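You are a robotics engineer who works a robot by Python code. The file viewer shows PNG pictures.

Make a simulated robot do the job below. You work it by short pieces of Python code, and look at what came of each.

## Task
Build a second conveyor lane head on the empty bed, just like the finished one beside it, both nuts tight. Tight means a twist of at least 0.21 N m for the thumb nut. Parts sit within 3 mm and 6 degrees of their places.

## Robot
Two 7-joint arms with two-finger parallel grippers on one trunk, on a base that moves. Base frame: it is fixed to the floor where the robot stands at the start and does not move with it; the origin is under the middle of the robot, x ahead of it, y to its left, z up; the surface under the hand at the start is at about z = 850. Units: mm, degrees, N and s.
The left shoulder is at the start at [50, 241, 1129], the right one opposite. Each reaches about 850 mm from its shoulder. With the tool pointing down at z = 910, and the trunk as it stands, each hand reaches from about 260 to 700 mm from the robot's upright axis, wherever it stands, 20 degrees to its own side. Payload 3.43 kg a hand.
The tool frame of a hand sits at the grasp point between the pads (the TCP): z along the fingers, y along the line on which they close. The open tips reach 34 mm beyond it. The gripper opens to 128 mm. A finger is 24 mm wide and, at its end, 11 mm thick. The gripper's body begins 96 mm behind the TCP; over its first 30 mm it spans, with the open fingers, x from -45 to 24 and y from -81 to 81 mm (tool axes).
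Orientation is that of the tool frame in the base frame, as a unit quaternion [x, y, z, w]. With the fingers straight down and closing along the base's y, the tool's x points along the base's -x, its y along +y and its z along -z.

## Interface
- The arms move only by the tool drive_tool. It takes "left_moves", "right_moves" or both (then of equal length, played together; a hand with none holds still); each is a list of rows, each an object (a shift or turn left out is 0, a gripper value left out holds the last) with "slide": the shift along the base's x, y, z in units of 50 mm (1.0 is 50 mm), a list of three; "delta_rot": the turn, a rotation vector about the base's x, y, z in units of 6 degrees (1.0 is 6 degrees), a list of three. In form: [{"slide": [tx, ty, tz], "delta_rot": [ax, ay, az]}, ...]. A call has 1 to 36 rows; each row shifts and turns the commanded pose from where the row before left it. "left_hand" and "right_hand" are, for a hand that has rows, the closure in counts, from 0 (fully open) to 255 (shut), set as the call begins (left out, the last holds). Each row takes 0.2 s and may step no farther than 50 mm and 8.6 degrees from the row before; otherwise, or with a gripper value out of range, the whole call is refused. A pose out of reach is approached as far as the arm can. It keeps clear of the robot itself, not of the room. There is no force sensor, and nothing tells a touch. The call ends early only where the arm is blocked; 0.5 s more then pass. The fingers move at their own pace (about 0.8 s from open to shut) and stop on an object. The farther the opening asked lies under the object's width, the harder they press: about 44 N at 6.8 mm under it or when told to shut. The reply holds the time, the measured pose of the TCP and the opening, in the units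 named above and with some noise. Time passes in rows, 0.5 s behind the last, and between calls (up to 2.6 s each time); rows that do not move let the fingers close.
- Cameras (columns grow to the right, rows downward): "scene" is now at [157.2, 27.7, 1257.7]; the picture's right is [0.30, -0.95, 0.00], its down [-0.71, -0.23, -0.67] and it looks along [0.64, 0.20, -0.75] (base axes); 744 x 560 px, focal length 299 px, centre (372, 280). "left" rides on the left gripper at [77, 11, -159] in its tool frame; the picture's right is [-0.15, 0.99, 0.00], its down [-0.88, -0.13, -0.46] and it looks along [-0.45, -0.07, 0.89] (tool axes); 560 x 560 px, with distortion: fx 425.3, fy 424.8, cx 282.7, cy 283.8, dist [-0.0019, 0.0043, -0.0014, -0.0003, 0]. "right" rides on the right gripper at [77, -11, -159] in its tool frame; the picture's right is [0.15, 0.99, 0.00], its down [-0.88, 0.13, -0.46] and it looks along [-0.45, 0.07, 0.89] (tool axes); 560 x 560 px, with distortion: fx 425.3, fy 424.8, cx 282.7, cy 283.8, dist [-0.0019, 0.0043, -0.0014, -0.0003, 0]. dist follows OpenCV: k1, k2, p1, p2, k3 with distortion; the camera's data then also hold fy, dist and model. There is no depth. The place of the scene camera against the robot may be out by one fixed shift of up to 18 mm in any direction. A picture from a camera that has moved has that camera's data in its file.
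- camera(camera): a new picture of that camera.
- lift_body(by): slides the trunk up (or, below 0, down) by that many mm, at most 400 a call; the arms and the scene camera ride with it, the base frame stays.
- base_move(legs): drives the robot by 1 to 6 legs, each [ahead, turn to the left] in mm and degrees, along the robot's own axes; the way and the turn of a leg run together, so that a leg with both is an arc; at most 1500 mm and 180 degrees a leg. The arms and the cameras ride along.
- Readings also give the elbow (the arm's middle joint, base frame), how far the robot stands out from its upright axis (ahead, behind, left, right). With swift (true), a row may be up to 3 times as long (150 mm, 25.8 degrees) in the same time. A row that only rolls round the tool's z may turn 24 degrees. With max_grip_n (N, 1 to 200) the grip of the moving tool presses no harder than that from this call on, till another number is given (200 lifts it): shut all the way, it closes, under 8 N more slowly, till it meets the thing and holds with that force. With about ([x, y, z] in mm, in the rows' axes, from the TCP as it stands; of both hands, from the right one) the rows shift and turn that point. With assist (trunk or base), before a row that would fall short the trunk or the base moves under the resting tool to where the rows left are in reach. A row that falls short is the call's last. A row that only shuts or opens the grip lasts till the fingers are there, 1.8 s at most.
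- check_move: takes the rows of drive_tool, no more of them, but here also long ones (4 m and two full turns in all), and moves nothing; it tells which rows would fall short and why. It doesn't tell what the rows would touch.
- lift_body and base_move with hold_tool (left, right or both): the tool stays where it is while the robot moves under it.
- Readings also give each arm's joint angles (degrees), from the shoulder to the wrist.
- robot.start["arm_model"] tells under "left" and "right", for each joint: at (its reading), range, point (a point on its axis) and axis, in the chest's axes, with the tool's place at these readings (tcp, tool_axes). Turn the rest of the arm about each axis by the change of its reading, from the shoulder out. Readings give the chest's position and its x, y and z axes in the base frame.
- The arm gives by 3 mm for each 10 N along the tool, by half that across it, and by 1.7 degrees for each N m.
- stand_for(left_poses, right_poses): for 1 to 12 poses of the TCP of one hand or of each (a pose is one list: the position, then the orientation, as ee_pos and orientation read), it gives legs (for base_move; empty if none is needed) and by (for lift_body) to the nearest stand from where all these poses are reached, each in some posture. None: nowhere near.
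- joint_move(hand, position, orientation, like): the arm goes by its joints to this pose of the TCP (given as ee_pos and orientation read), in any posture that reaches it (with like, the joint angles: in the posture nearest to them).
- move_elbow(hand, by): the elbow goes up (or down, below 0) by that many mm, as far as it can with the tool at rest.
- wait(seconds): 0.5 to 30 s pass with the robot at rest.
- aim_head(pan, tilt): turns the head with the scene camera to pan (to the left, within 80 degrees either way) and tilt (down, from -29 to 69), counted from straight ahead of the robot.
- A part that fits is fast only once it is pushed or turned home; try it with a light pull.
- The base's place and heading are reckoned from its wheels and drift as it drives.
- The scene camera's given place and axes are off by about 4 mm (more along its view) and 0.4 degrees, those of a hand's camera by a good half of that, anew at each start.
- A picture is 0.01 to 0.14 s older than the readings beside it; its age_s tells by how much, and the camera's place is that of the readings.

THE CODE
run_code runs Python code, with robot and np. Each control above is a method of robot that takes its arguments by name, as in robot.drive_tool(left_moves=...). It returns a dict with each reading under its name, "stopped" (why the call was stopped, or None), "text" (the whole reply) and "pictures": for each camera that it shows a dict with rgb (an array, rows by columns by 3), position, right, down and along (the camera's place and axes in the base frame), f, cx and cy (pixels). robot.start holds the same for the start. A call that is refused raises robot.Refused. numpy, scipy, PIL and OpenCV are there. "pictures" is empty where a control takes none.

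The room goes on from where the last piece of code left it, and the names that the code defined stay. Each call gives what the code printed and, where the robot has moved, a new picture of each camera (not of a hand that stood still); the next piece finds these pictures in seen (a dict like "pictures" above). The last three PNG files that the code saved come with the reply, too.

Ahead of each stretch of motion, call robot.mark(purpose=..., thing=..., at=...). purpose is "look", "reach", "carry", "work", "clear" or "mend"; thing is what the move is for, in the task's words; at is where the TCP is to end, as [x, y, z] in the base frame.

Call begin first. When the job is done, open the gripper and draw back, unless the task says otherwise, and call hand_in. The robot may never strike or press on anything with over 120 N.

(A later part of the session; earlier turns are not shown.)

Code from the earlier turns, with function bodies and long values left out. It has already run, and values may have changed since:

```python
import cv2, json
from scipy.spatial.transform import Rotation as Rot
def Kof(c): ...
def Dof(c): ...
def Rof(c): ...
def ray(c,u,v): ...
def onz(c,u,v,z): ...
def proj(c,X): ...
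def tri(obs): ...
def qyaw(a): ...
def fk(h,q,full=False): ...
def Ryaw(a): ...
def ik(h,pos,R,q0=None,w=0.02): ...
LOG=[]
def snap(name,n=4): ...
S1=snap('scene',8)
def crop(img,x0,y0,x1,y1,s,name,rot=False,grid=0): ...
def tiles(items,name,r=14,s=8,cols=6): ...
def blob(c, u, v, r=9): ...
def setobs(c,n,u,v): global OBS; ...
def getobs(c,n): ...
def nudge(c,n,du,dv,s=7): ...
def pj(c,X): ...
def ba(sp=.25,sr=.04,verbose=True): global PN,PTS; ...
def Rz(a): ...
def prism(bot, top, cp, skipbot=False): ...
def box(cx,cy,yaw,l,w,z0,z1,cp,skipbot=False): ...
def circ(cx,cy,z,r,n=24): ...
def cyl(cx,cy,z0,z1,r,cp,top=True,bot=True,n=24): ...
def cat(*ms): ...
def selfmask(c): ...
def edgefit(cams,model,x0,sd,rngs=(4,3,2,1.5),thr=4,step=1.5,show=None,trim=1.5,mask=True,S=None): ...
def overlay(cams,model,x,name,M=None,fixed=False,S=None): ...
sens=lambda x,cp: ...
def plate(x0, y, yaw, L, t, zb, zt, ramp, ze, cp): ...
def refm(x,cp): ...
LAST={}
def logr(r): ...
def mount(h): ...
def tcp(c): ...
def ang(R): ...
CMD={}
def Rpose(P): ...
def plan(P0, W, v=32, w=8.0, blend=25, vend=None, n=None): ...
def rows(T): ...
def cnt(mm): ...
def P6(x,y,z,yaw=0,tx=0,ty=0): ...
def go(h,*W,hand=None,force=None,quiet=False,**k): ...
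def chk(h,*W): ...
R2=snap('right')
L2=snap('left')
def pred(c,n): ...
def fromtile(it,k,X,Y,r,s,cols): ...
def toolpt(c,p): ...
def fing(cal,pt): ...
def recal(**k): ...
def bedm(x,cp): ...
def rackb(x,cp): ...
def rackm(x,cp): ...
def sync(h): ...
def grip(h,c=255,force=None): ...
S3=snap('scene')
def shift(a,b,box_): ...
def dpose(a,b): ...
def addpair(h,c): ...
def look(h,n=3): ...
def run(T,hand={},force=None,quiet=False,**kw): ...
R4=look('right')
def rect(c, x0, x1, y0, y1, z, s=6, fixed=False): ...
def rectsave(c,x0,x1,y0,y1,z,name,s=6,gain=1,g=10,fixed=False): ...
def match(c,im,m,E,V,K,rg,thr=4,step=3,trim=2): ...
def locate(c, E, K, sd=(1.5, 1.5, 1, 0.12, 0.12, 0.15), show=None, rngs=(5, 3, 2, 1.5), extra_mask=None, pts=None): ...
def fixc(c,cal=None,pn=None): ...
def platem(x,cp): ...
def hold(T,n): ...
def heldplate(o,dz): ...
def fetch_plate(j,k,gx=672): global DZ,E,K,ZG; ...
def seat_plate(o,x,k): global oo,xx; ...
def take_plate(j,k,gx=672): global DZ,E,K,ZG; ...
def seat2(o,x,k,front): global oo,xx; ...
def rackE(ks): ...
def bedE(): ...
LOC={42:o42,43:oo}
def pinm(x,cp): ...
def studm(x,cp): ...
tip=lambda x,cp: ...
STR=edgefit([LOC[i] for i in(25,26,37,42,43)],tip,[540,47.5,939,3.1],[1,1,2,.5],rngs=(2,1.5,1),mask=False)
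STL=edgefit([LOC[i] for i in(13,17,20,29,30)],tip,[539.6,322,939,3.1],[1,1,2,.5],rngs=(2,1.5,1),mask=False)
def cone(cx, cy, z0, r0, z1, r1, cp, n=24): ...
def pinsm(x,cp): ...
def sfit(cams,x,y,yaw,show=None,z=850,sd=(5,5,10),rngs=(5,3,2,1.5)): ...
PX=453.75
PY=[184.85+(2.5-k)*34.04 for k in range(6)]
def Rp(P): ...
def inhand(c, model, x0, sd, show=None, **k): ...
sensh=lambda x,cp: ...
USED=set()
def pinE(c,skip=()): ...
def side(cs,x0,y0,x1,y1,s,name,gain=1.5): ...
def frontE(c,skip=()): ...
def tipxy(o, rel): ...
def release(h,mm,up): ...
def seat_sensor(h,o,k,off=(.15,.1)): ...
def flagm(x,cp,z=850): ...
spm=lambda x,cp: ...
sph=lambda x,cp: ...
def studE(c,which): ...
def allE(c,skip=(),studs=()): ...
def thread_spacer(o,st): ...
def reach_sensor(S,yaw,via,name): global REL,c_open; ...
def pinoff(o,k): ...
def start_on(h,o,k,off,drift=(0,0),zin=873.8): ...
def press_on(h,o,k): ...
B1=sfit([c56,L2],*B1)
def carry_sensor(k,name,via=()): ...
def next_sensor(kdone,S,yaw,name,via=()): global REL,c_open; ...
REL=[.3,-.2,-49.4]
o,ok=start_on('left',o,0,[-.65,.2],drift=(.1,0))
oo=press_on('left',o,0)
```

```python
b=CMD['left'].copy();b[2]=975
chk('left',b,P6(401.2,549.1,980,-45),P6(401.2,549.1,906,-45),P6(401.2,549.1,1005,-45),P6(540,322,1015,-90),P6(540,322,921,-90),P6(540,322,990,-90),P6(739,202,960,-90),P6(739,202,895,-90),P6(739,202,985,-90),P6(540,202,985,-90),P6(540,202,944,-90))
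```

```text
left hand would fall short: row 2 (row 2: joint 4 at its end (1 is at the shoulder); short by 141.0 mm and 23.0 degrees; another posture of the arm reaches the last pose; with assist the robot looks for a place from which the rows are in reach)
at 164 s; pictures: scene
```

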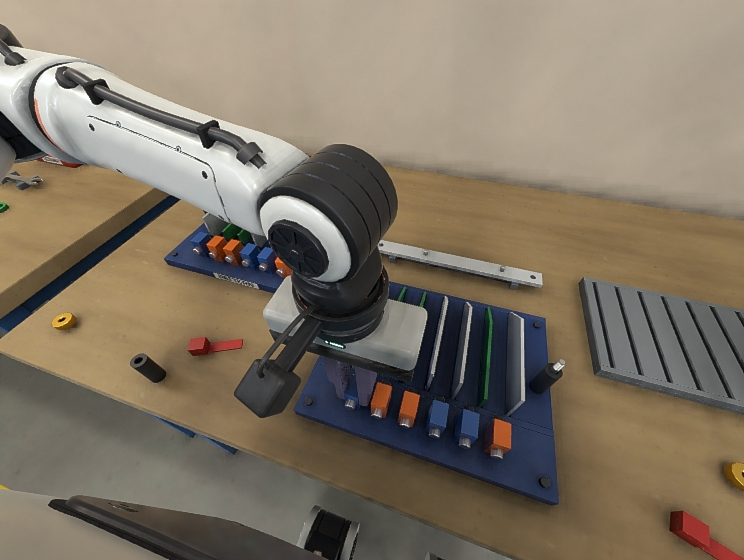

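```python
chk('left',b,P6(462,400,982,-20),P6(440,500,985,-35),P6(401.2,549.1,980,-45),P6(401.2,549.1,906,-45),P6(401.2,549.1,985,-45),P6(460,500,1015,-60),P6(540,322,1015,-90),P6(540,322,921,-90),P6(540,322,990,-90),P6(739,202,960,-90),P6(739,202,895,-90),P6(739,202,985,-90),P6(540,202,985,-90),P6(540,202,944,-90))
print(LAST['chest'])
for z in (980,940,906):print(ik('left',np.array([401.2,549.1,z])-LAST['chest'],Ryaw(-45),LAST['left']['q']))
```

```text
every row is in reach
[ 166.9  168.1 1138.5]
(array([ 109.99,  103.03,  -87.51,  140.49,  104.51, -107.28,   -5.42]), np.float64(0.021550661843154448))
(array([103.1 , 105.56, -91.37, 142.45,  96.85, -99.61,  -7.49]), np.float64(0.022997403778110995))
(array([ 96.71, 106.41, -94.79, 143.  ,  90.2 , -92.51,  -8.33]), np.float64(0.22244037481006215))
at 164 s; pictures: scene
```

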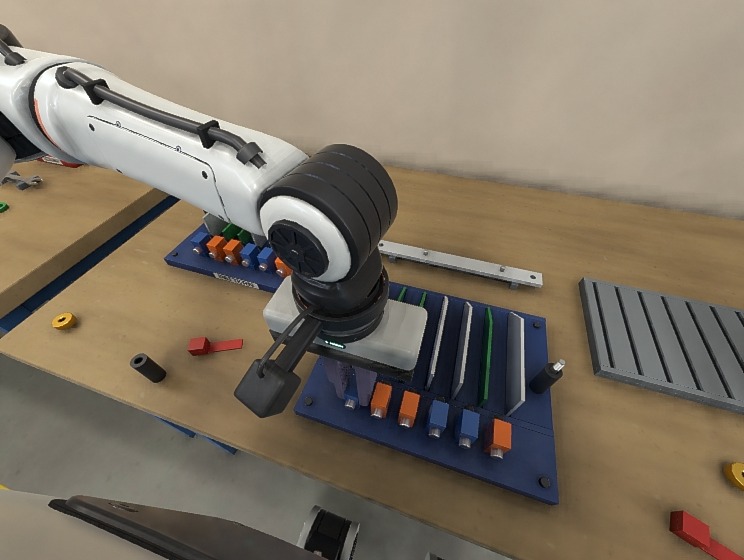

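```python
robot.mark(purpose='clear',thing='blue sensor on the first pin',at=[PX,PY[0],965])
release('left',22.5,2.5);USED.add(0)
c=look('left');o=locate(c,*frontE(c));CMD['left'][:3]=o['tcp'][:3]+[.3,.2,.6];CMD['left'][3:5]=o['tcp'][3:5]
SP2=edgefit([LOG[72],L2,LOC[4]],spm,[401.2,549.1,900,9.95,4.6,850],[2,2,.2,.1,.5,.1]);print(SP2)
robot.mark(purpose='reach',thing='second spacer',at=[SP2[0],SP2[1],906])
b=CMD['left'].copy();b[2]=975
go('left',b,P6(465,400,982,-20),P6(442,500,985,-35),P6(SP2[0],SP2[1],980,-45),P6(SP2[0],SP2[1],946,-45),v=32,blend=20)
c=look('left');z=tcp(c)[0][2];x=inhand(c,sph,[0,0,850-z],[3,3,.5],rngs=(6,4,2,1.5),show='a.png');print(x)
```

```text
left t 164.9 cmd [453.43 272.35 917.12   0.     0.     0.  ] 
   err cam [-0.48 -0.1  -0.15 -0.1   0.09 -0.14] read [ 0.57 -0.55 -0.12 -0.11  0.11 -0.23] open 22.8 q [100, 35, -96, 134, 96, -84, 99]
locate 91 d [-0.29 -0.94 -0.69 -0.12 -0.04 -0.03] +- [0.1  0.13 0.19 0.07 0.11 0.05] n 336 med 0.27 tcp [452.66 271.3  916.27  -0.23   0.05  -0.16]
[402.18 549.13 899.72   9.97   5.42 850.  ]
left t 168.0 cmd [402.18 549.13 946.     0.     0.   -45.  ] 
   err cam [ 1.07  0.24 -0.77  0.2   0.    0.17] read [ 0.02 -0.03 -1.3   0.11 -0.04  0.08] open 22.8 q [103, 104, -88, 142, 100, -102, -7]
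[  0.04  -0.27 -95.44]
at 168 s; pictures: scene, left, a.png
```

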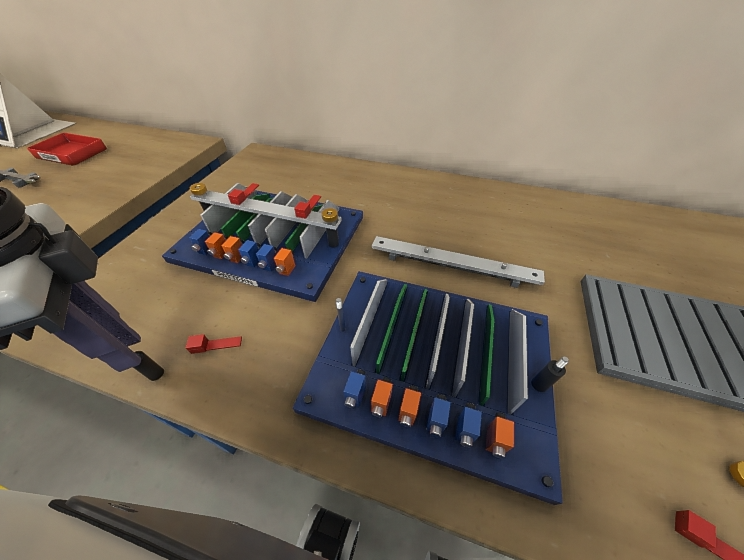

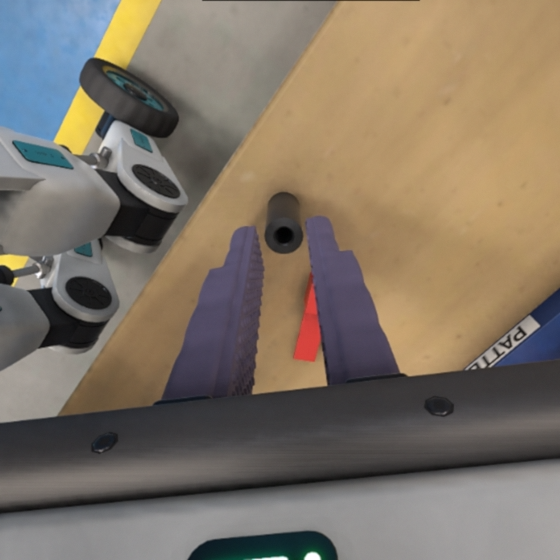

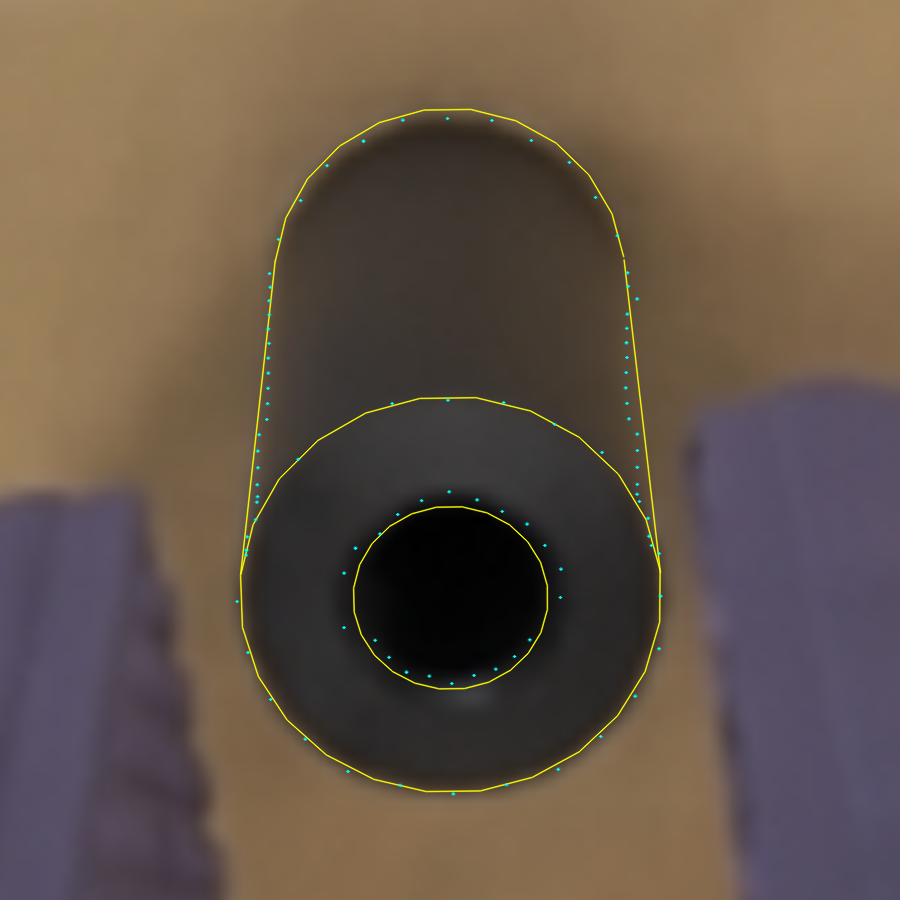

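```python
b=CMD['left'].copy();b[2]=906.5
run({'left':plan(CMD['left'],[b],v=10)},{'left':cnt(31)})
c_open=look('left');x=inhand(c_open,sph,[0,0,-56],[3,3,.5]);print(x)
assert abs(x[0])<2.5 and abs(x[1])<1.5 and not LAST['r']['stopped']
grip('left',255);assert 16<LAST['left']['o']<21
cg=look('left');REL=inhand(cg,sph,x,[1,1,.1],mask=False,rngs=(2,1.5,1));print(REL)
robot.mark(purpose='carry',thing='spacer to the left stud',at=[540,322,922])
b=CMD['left'].copy();b[2]=990
zh=943-REL[2]
T=plan(CMD['left'],[b,P6(460,500,1018,-60),P6(539.9,322.2,1025,-90),P6(539.9,322.2,zh+6,-90)],v=34,blend=20)
T=np.r_[T,[P6(539.9,322.2,zh+3,-90),P6(539.9,322.2,zh+1,-90),P6(539.9,322.2,zh,-90)]];run({'left':T})
c=look('left');o=locate(c,*allE(c),show='b.png');print(tipxy(o,REL)-[STL[0],STL[1],0])
side([c_open,cg,c],250,185,316,300,8,'a.png')
```

```text
left t 169.6 cmd [402.18 549.13 906.5    0.     0.   -45.  ] 
   err cam [ 0.58 -0.23 -1.14  0.16 -0.07 -0.02] read [ 1.22 -0.03  0.3   0.11 -0.04  0.08] open 30.9 q [98, 106, -94, 143, 92, -94, -8]
[ -1.82   0.11 -56.24]
left t 170.4 cmd [402.18 549.13 906.5    0.     0.   -45.  ] 
   err cam [ 0.47 -0.17 -1.22  0.14 -0.06 -0.02] read [ 1.12 -0.03  0.2   0.11 -0.04  0.08] open 18.4 q [98, 106, -94, 143, 92, -94, -8]
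[ -1.57  -0.05 -56.24]
left t 173.8 cmd [539.9  322.2  999.24   0.     0.   -90.  ] 
   err cam [ 1.9   0.58 -0.55 -0.22  0.01 -0.13] read [ 1.3  -0.8   0.46 -0.24 -0.08 -0.16] open 18.4 q [102, 43, -84, 118, 105, -98, -14]
locate 95 d [-0.17 -1.95 -0.11 -0.08  0.03 -0.06] +- [0.3  0.2  0.18 0.09 0.1  0.05] n 434 med 0.24 tcp [541.63 320.83 998.58  -0.3    0.04 -90.19]
[  1.64  -0.04 942.33]
at 174 s; pictures: scene, left, b.png, a.png
```

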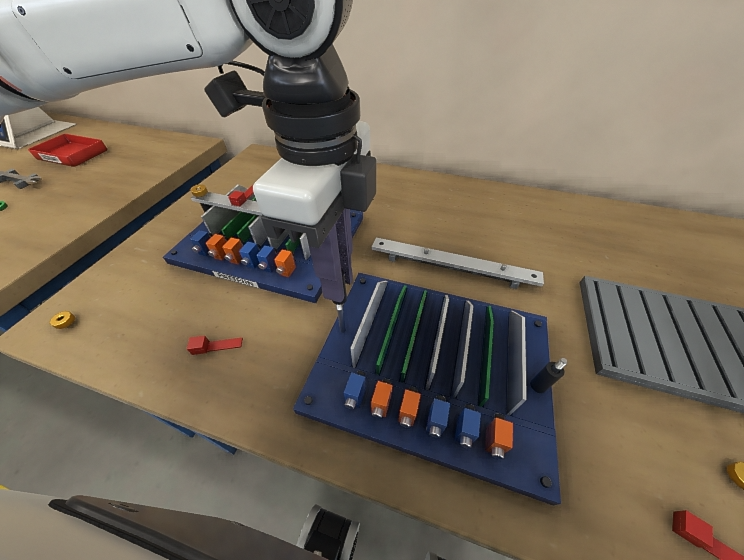

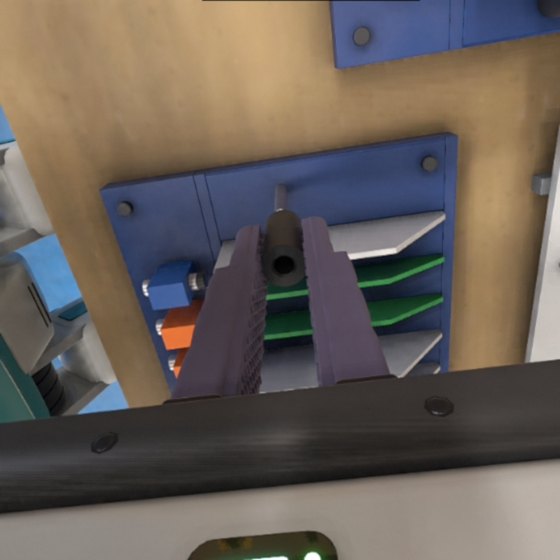

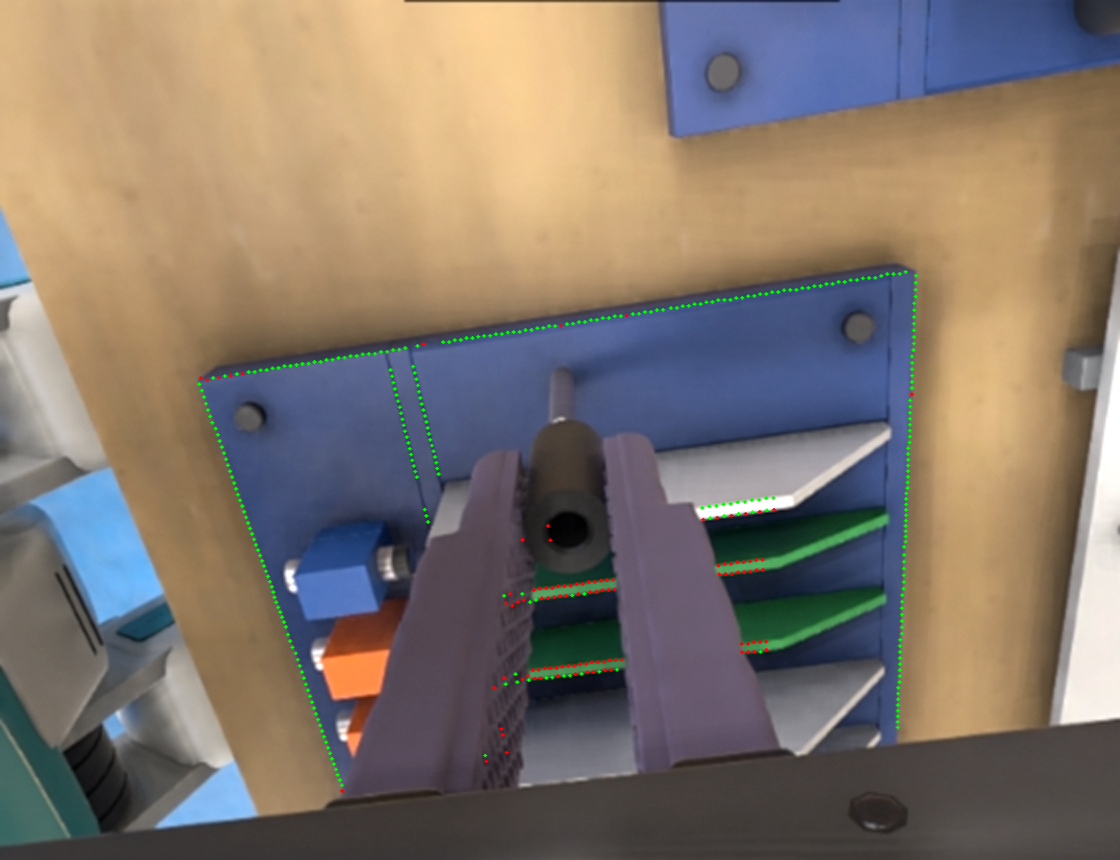

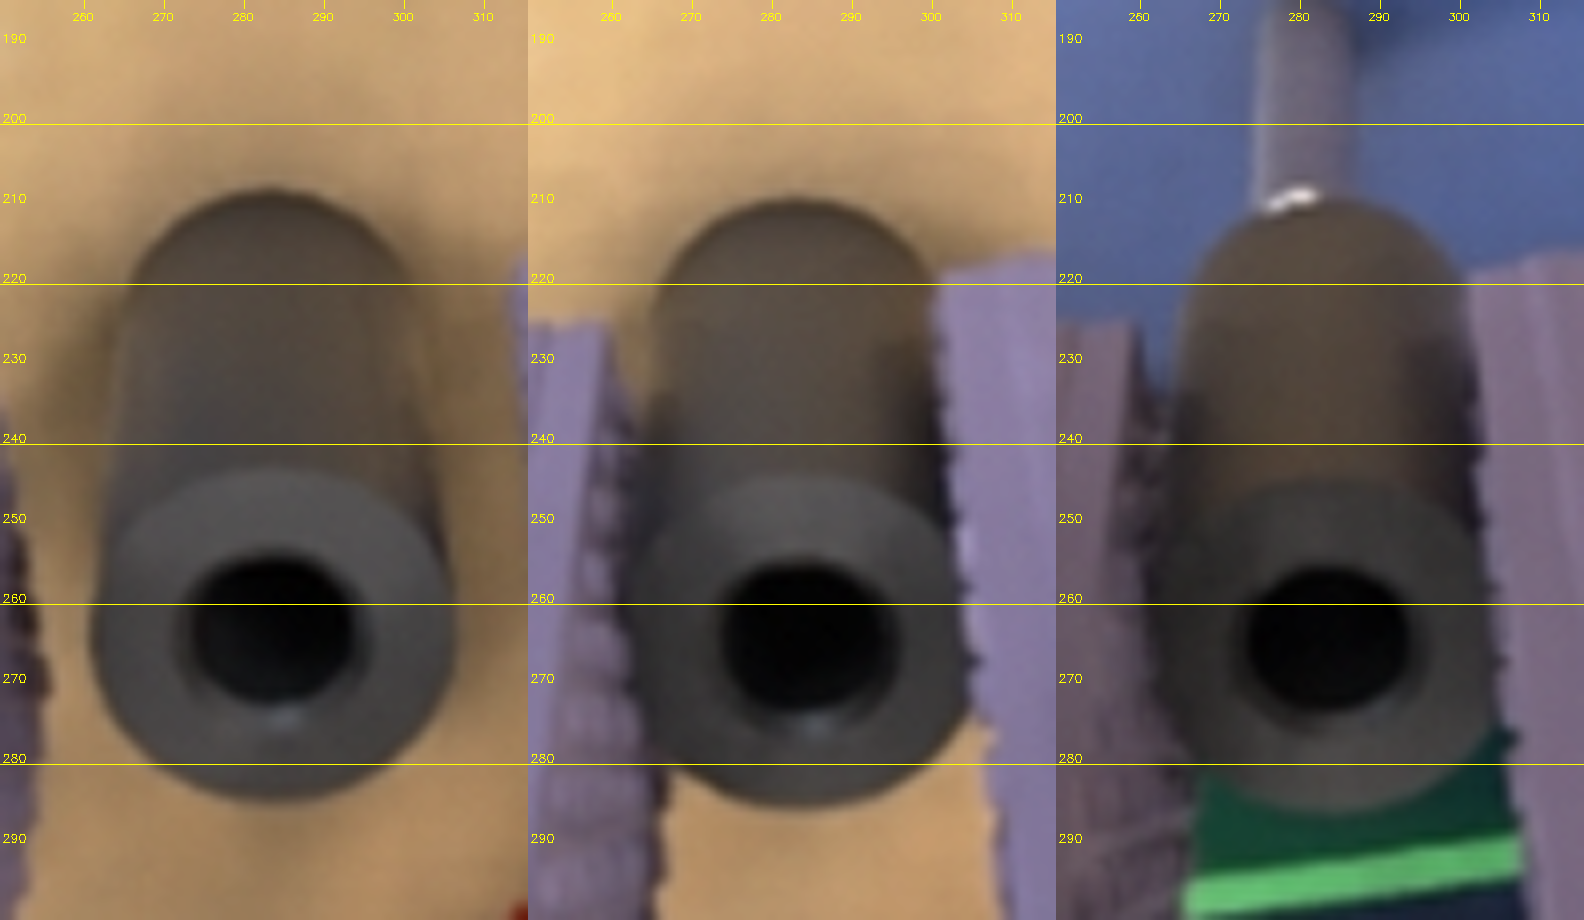

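```python
REL=[-1.15,-.15,-56.1]
oo=thread_spacer(o,STL)
```

```text
corr [-1.57  0.26  0.    0.21 -0.03  0.  ]
left t 175.1 cmd [538.33 322.46 988.77   0.21  -0.03 -90.  ] 
   err cam [-0.06  1.02  0.35  0.08 -0.44 -0.18] read [ 0.17 -0.96 -0.47 -0.05 -0.46 -0.16] open 18.4 q [102, 43, -85, 119, 103, -97, -13]
locate 96 d [ 1.04 -2.11 -0.36 -0.1   0.04 -0.03] +- [0.29 0.19 0.17 0.09 0.09 0.04] n 449 med 0.26 tcp [539.31 321.37 988.76   0.18  -0.42 -90.2 ]
base [ -0.32   0.55 932.67]
left t 176.7 cmd [538.52 322.13 920.6    0.21  -0.03 -90.  ] 
   err cam [-0.99 -0.08  4.27  0.28 -0.38 -0.18] read [ 0.68  0.17  4.6   0.2  -0.38  0.  ] open 18.1 q [94, 43, -89, 121, 94, -92, -12]
locate 97 d [ 2.1  -1.02 -1.96 -0.04 -0.03  0.03] +- [0.16 0.08 0.11 0.09 0.08 0.04] n 393 med 0.19 tcp [539.63 321.02 922.92   0.44  -0.44 -90.15]
base [  0.01   0.45 866.83]
at 177 s; pictures: scene, left, a.png
```

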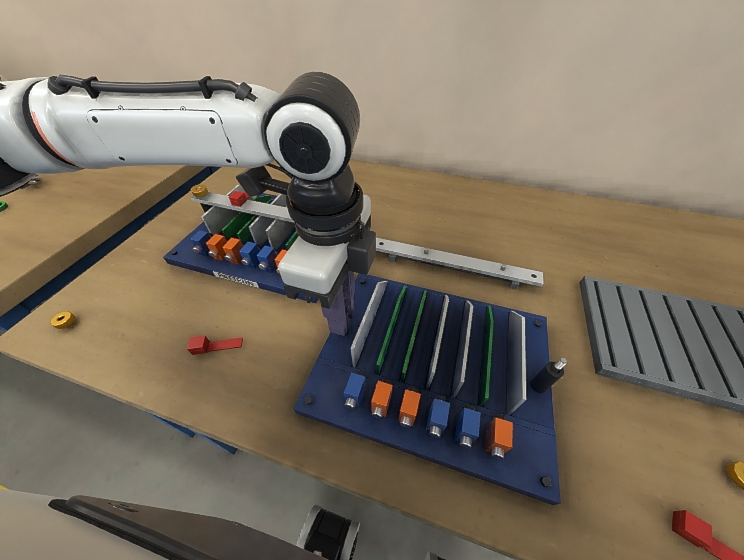

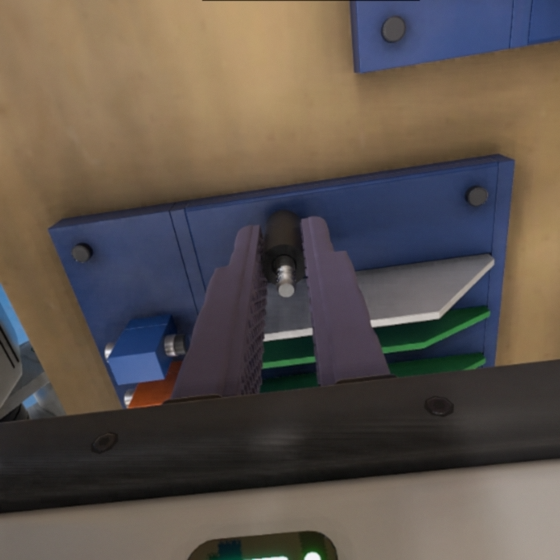

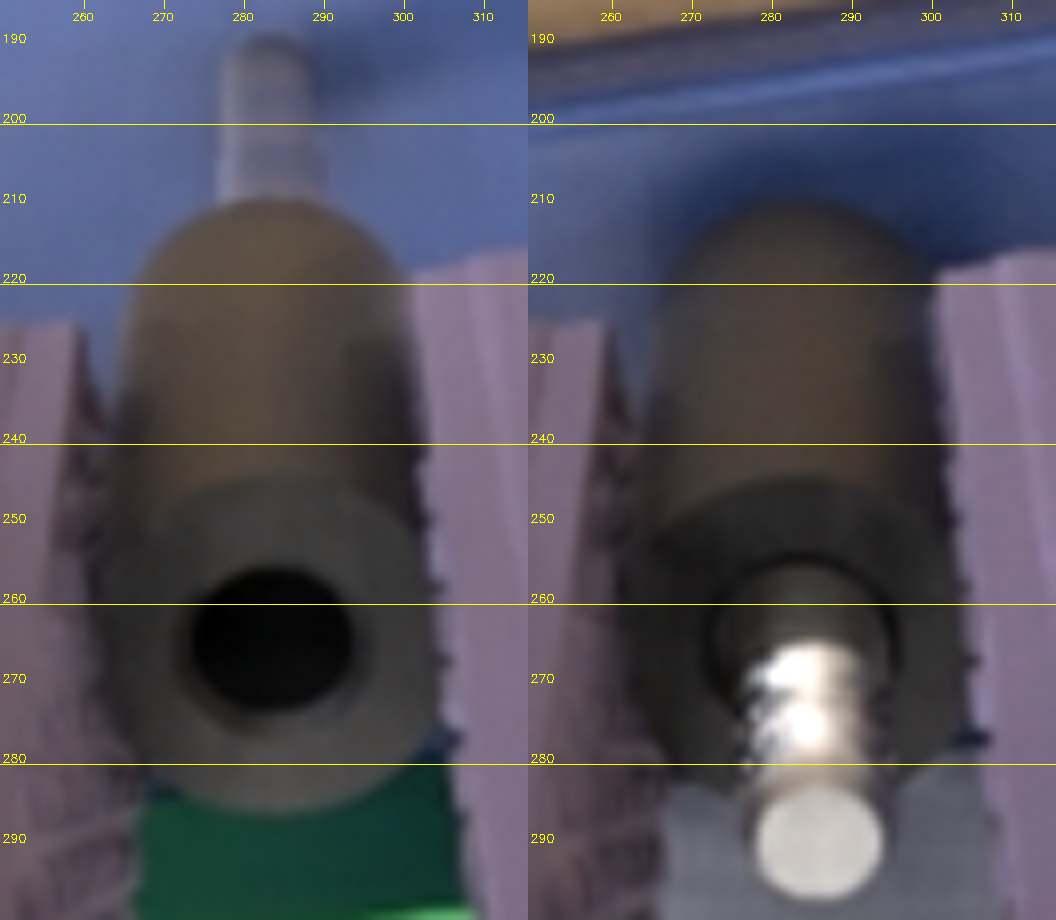

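```python
def barm(x,cp):
    cx,cy,yaw,W,L,zt,th,hy,hr,q1,q2,qz,qr=x[:13]
    t=lambda s:np.array([cx,cy])+(Rz(yaw)@[0,s,0])[:2]
    return cat(box(cx,cy,yaw,W,L,zt-th,zt,cp),circ(*t(hy),zt,hr),circ(*t(-hy),zt,hr),circ(*t(q1),zt+qz,qr),circ(*t(q2),zt+qz,qr))
o2_=locate(R2,*rackE([]),) if False else R2
BAR=edgefit([LOC[5],LOC[4],R2,R4,LOG[18],S1],barm,[739.1,184.9,0,24,300,871.5,6,137,4.5,51,-84.6,8.5,2.8],[2,2,.5,2,4,2,2,1,1,2,2,2,1],rngs=(4,3,2,1.5),show='a.png');print(BAR)
crop(R4,395,315,560,410,9,'b.png',grid=20)
def refbar(x,cp):
    return cat(box(x[0],x[1],0,BAR[3],BAR[4],x[2]-BAR[6],x[2],cp),*[box(x[0],x[1]+q,0,20,20,x[2],x[2]+17.7,cp) for q in x[3:5]])
xrb=edgefit([LOC[4],S1,LOC[5],S3],refbar,[709.3,545,923,51,-85],[2,2,2,3,3],rngs=(4,3,2,1.5),show='c.png',S=500);print(xrb)
```

```text
[739.26 186.11   0.09  28.09 300.46 871.31   7.1  137.92   4.64  49.57 -86.76   9.61   4.  ]
[708.39 542.72 926.32  53.55 -82.91]
at 177 s; pictures: a.png, b.png, c.png
```

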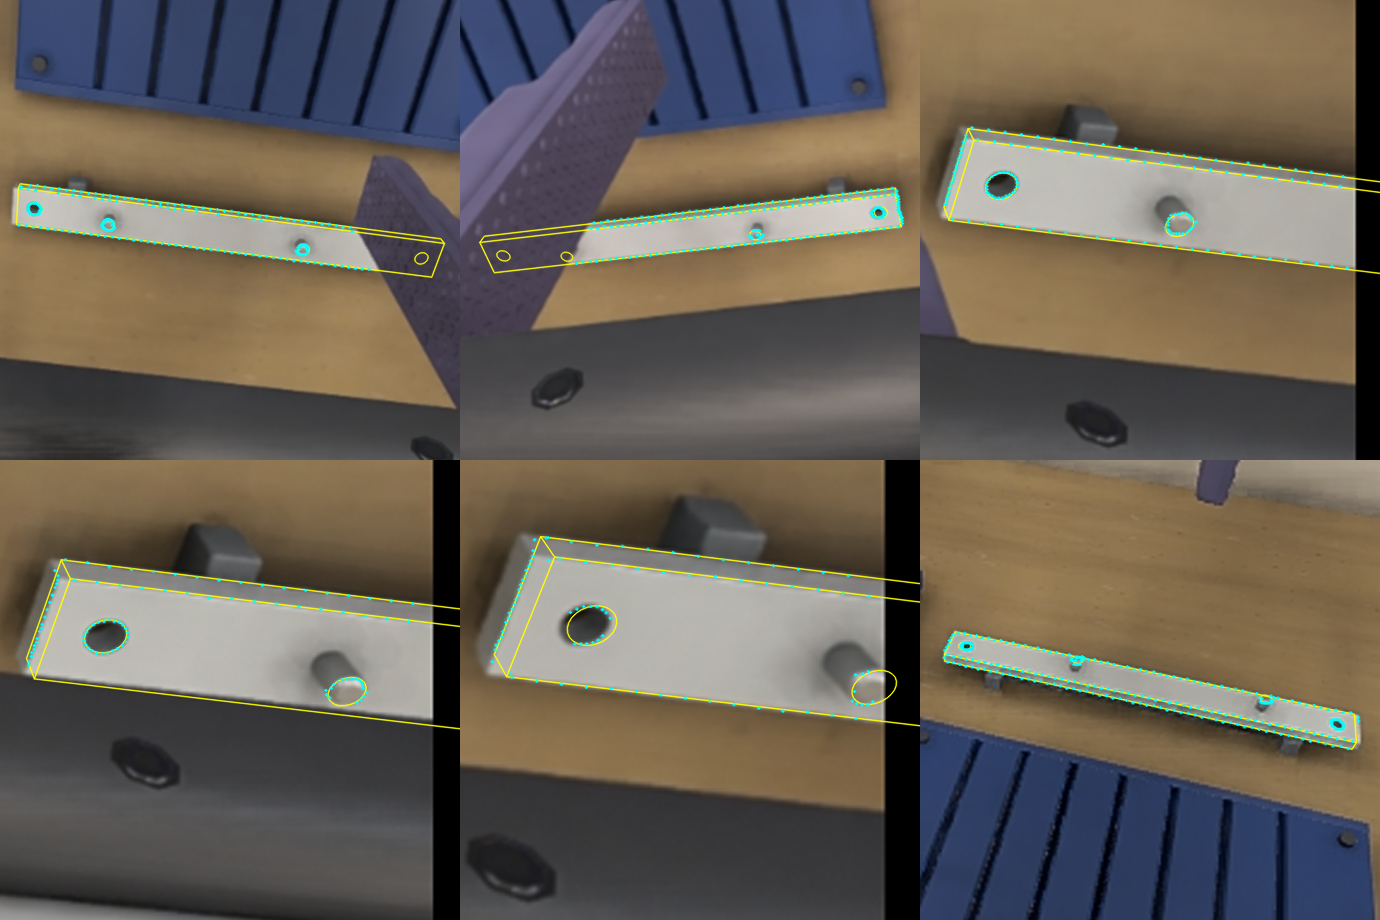

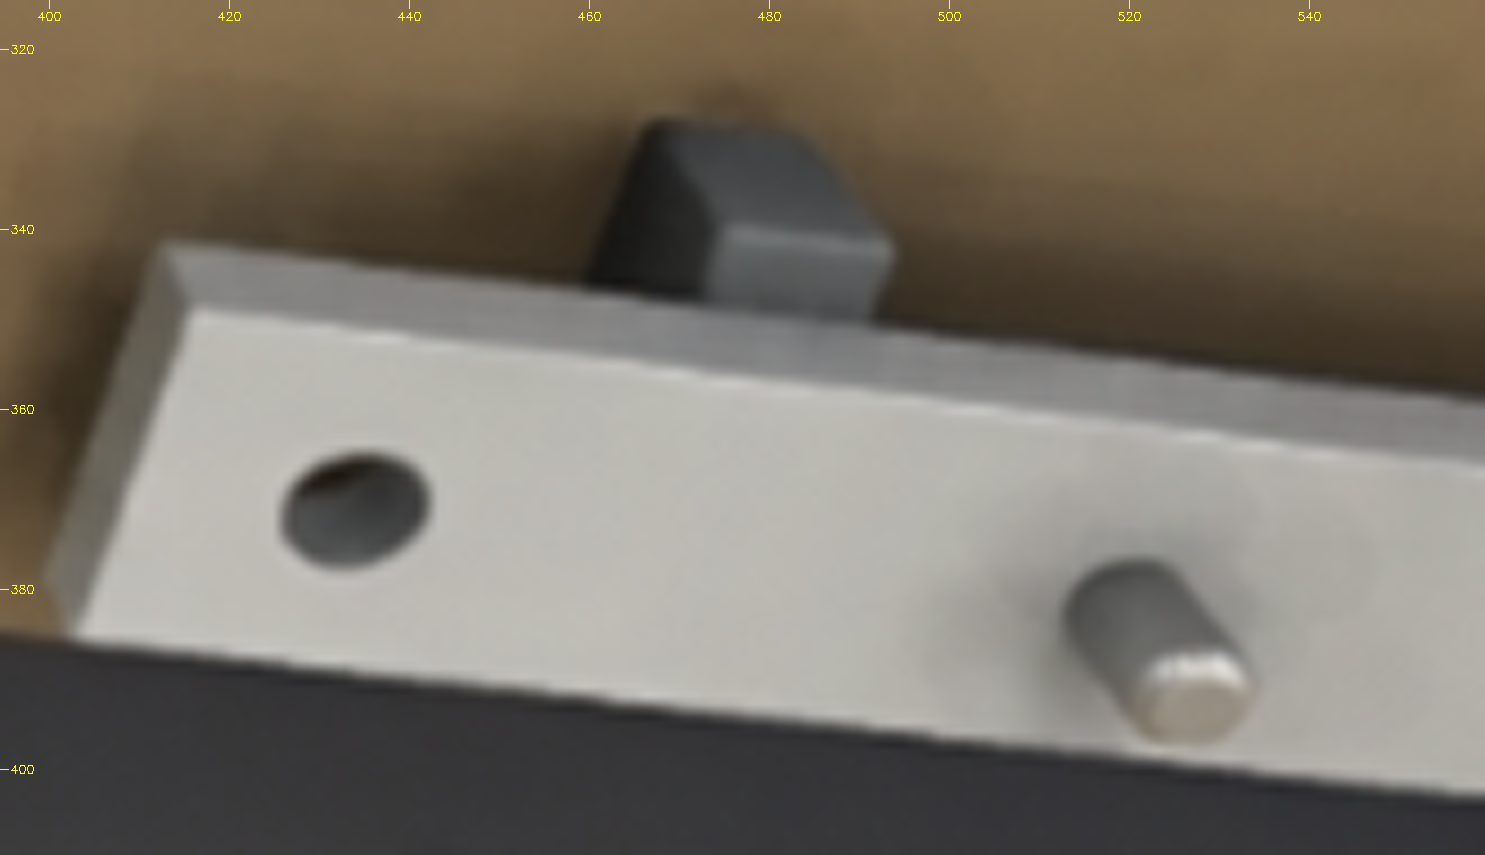

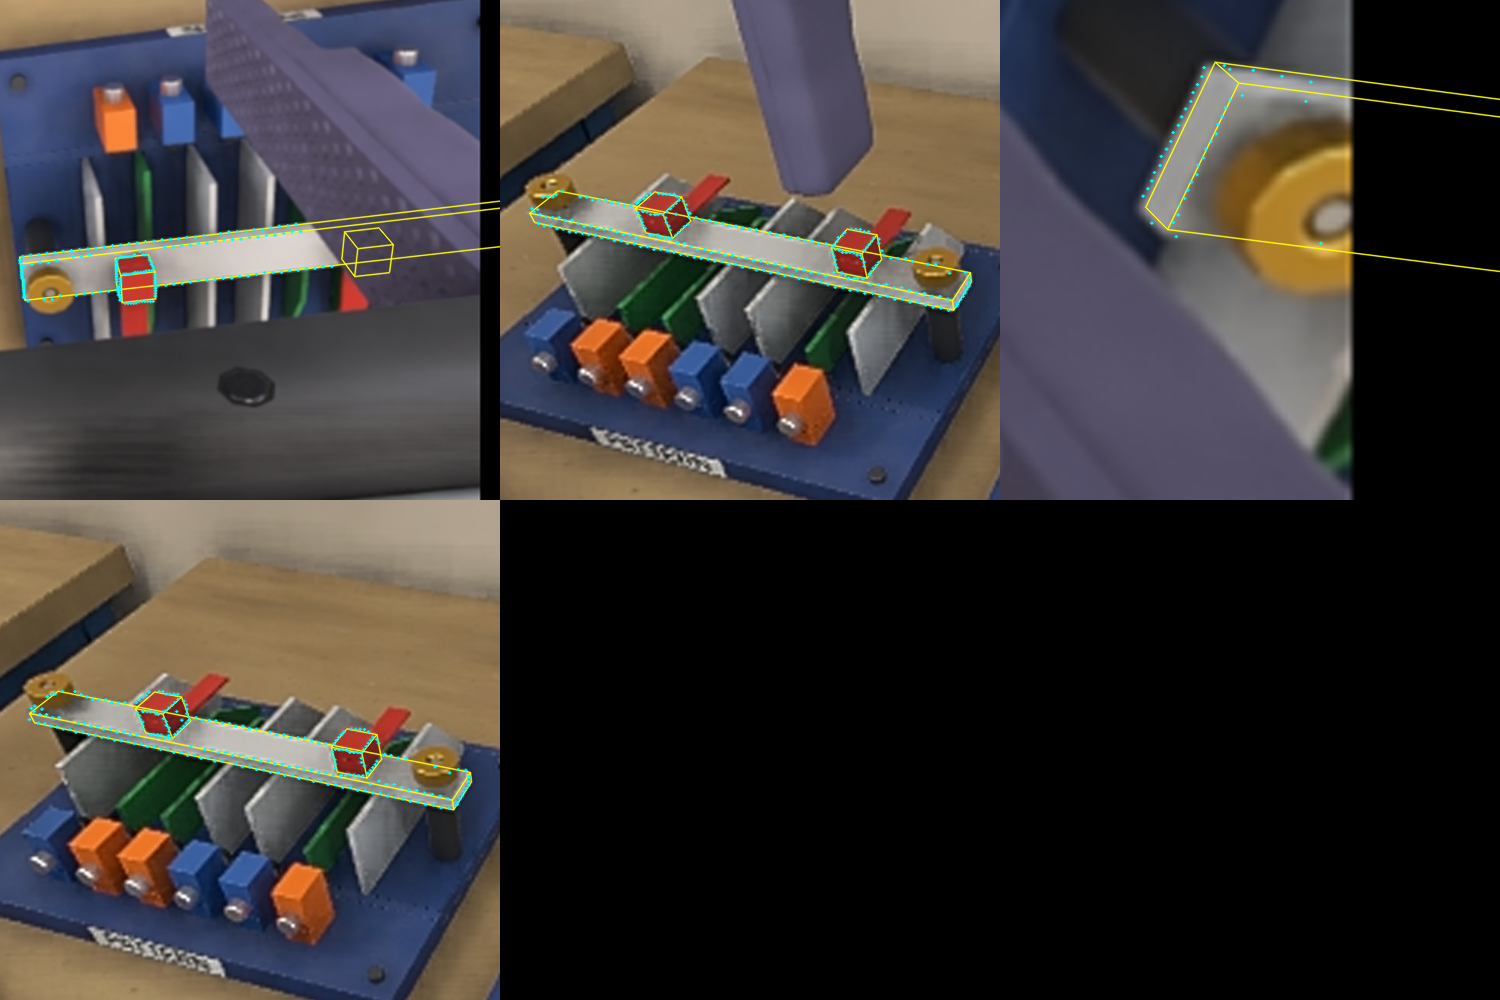

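```python
robot.mark(purpose='clear',thing='spacer on the left stud',at=[540,322,985])
release('left',40,2.2)
c=look('left');o=locate(c,*allE(c));CMD['left'][:3]=o['tcp'][:3]+[0,.6,.7];CMD['left'][3:6]=o['tcp'][3:6]+[0,0,.05]
robot.mark(purpose='reach',thing='bar',at=[739.2,205,892.5])
b=CMD['left'].copy();b[2]=992
T=plan(CMD['left'],[b,P6(739.2,205,975,-90),P6(739.2,205,899,-90)],v=34,blend=22)
T=np.r_[T,[P6(739.2,205,895,-90),P6(739.2,205,893,-90)]];run({'left':T})
c_open=look('left')
def barh(x,cp):
    # hand frame: the bar runs along x, its left end toward -x
    cx,cy,yaw,zt,pitch=x[:5];Rm=Rz(yaw)@Rot.from_euler('y',pitch,degrees=True).as_matrix();o=np.array([cx,cy,zt]);cl=Rm.T@(cp-o)
    E,V=cat(box(0,0,0,306,28,-8,0,cl),cone(-51.05,0,7.3,3.66,9.6,3.02,cl))
    E2=[];V2=[]
    for (a,b_),v in zip(E,V):
        n=6 if np.linalg.norm(a-b_)>100 else 1
        for i in range(n):E2.append((o+Rm@(a+(b_-a)*i/n),o+Rm@(a+(b_-a)*(i+1)/n)));V2.append(v and max(a[2],b_[2])>-1)
    return E2,V2
x=inhand(c_open,barh,[20,0,0,-21,0],[3,3,1,1,.1],show='a.png',rngs=(6,4,2,1.5));print(x)
```

```text
left t 177.7 cmd [538.52 322.13 922.8    0.21  -0.03 -90.  ] 
   err cam [ 0.15  1.08 -1.13  0.17 -0.1   0.  ] read [-0.12 -0.83  0.2   0.12  0.03  0.  ] open 40.3 q [94, 44, -90, 121, 94, -92, -12]
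locate 98 d [-0.55 -1.58 -1.39 -0.11  0.08 -0.06] +- [0.17 0.08 0.11 0.09 0.08 0.04] n 406 med 0.22 tcp [538.12 321.62 920.28   0.27  -0.04 -90.05]
left t 180.9 cmd [739.2 205.  893.    0.    0.  -90. ] 
   err cam [ 0.28 -1.54  1.53  0.18 -0.18 -0.03] read [-0.1  -0.9   1.9   0.32 -0.16  0.  ] open 40.3 q [90, 5, -91, 54, 90, -89, -41]
[ 19.07   0.16   0.02 -23.04  -0.03]
at 181 s; pictures: scene, left, a.png
```

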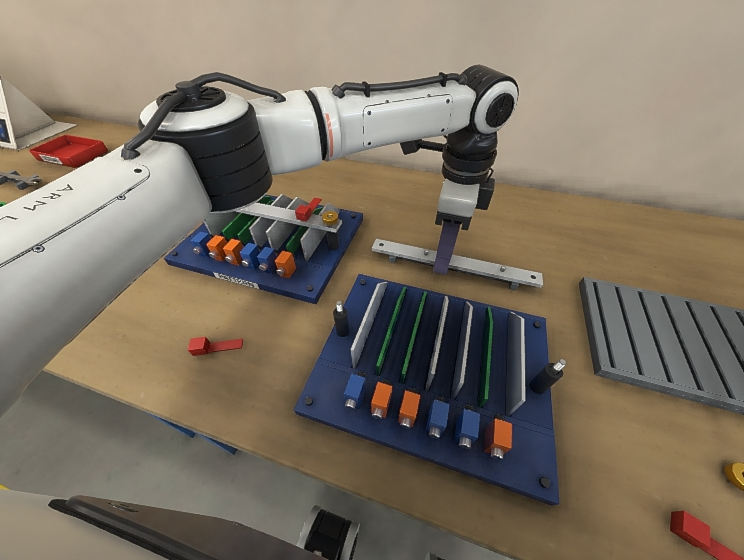

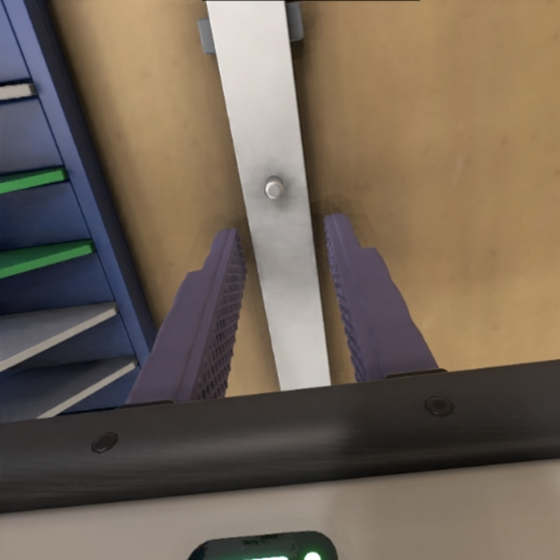

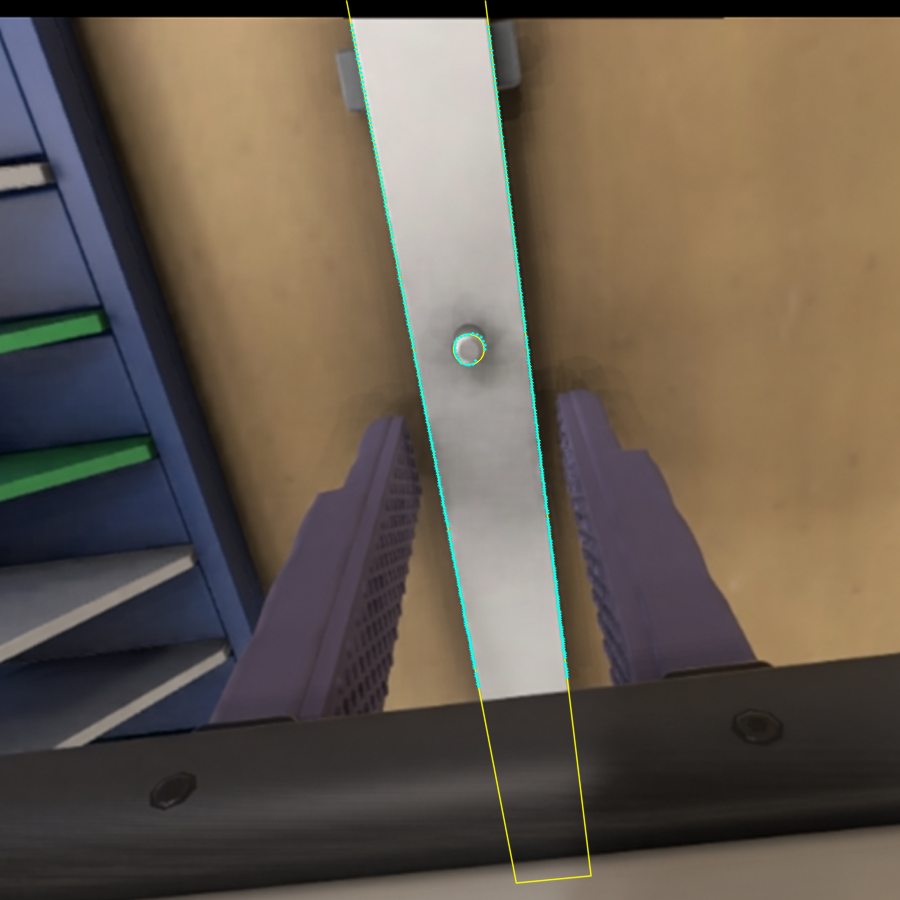

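```python
xb0=x
grip('left',255);assert 24<LAST['left']['o']<30
cg=look('left');xg=inhand(cg,barh,xb0,[3,3,1,.3,.05],rngs=(3,2,1.5));print(xg)
m=LAST['left']['m'];CMD['left'][:3]=m[:3]-[0,.5,.5];CMD['left'][3:5]=m[3:5]
robot.mark(purpose='carry',thing='bar onto the two studs',at=[540,204,949])
b=CMD['left'].copy();b[2]=975
ty=184.85+xg[0]
T=plan(CMD['left'],[b,P6(600,ty,992,-90),P6(539.9,ty,990,-90),P6(539.9,ty,979,-90)],v=24,blend=22)
T=np.r_[T,[P6(539.9,ty,976.5,-90),P6(539.9,ty,975,-90),P6(539.9,ty,974.5,-90)]];run({'left':T})
c=look('left');S_=snap('scene');S_['stand']=1
xh=inhand(c,barh,xg,[3,3,1,.3,.3],rngs=(4,3,2,1.5),show='a.png');print(xh)
def barmask(c,xh):
    m=np.zeros((560,560),np.uint8);f=fixc(c,pn=np.zeros(6));p,R=tcp(c);D=R@Ryaw(0).T
    q=np.array([[-110,-17,xh[3]],[110,-17,xh[3]],[110,17,xh[3]],[-110,17,xh[3]]])+[0,xh[1],0]
    cv2.fillPoly(m,[pj(f,q@D.T+p).astype(np.int32)],1);return m>0
o=locate(c,*allE(c),show='b.png',extra_mask=barmask(c,xh))
def holes(o,xh):
    Rm=Rz(xh[2])@Rot.from_euler('y',xh[4],degrees=True).as_matrix();H=[tipxy(o,np.array([xh[0],xh[1],xh[3]])+Rm@[s*137.3,0,-8]) for s in(-1,1)]
    print('holes',H[0]-[STL[0],STL[1],0],H[1]-[STR[0],STR[1],0]);return H
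H=holes(o,xh)
```

```text
left t 181.7 cmd [739.2 205.  893.    0.    0.  -90. ] 
   err cam [ 0.97 -0.47  2.79  0.14 -0.19 -0.06] read [-0.9  -0.9   3.2   0.32 -0.16  0.  ] open 27.2 q [90, 5, -90, 54, 90, -89, -41]
[ 18.96   0.01   0.05 -23.25  -0.04]
left t 185.0 cmd [539.9  203.81 974.5    0.     0.   -90.  ] 
   err cam [ 1.12  0.72 -1.21 -0.11  0.14 -0.06] read [ 0.2   0.19 -0.4  -0.08  0.08  0.  ] open 27.2 q [97, 21, -83, 108, 100, -97, -2]
[ 18.6    0.01   0.06 -23.24  -0.14]
locate 101 d [ 0.18 -0.76 -0.14 -0.04  0.06  0.03] +- [0.2  0.1  0.1  0.07 0.08 0.03] n 569 med 0.21 tcp [541.2  203.78 973.15  -0.15   0.2  -90.03]
holes [  1.13   0.23 941.25] [  1.19   0.25 942.65]
at 185 s; pictures: scene, left, a.png, b.png
```

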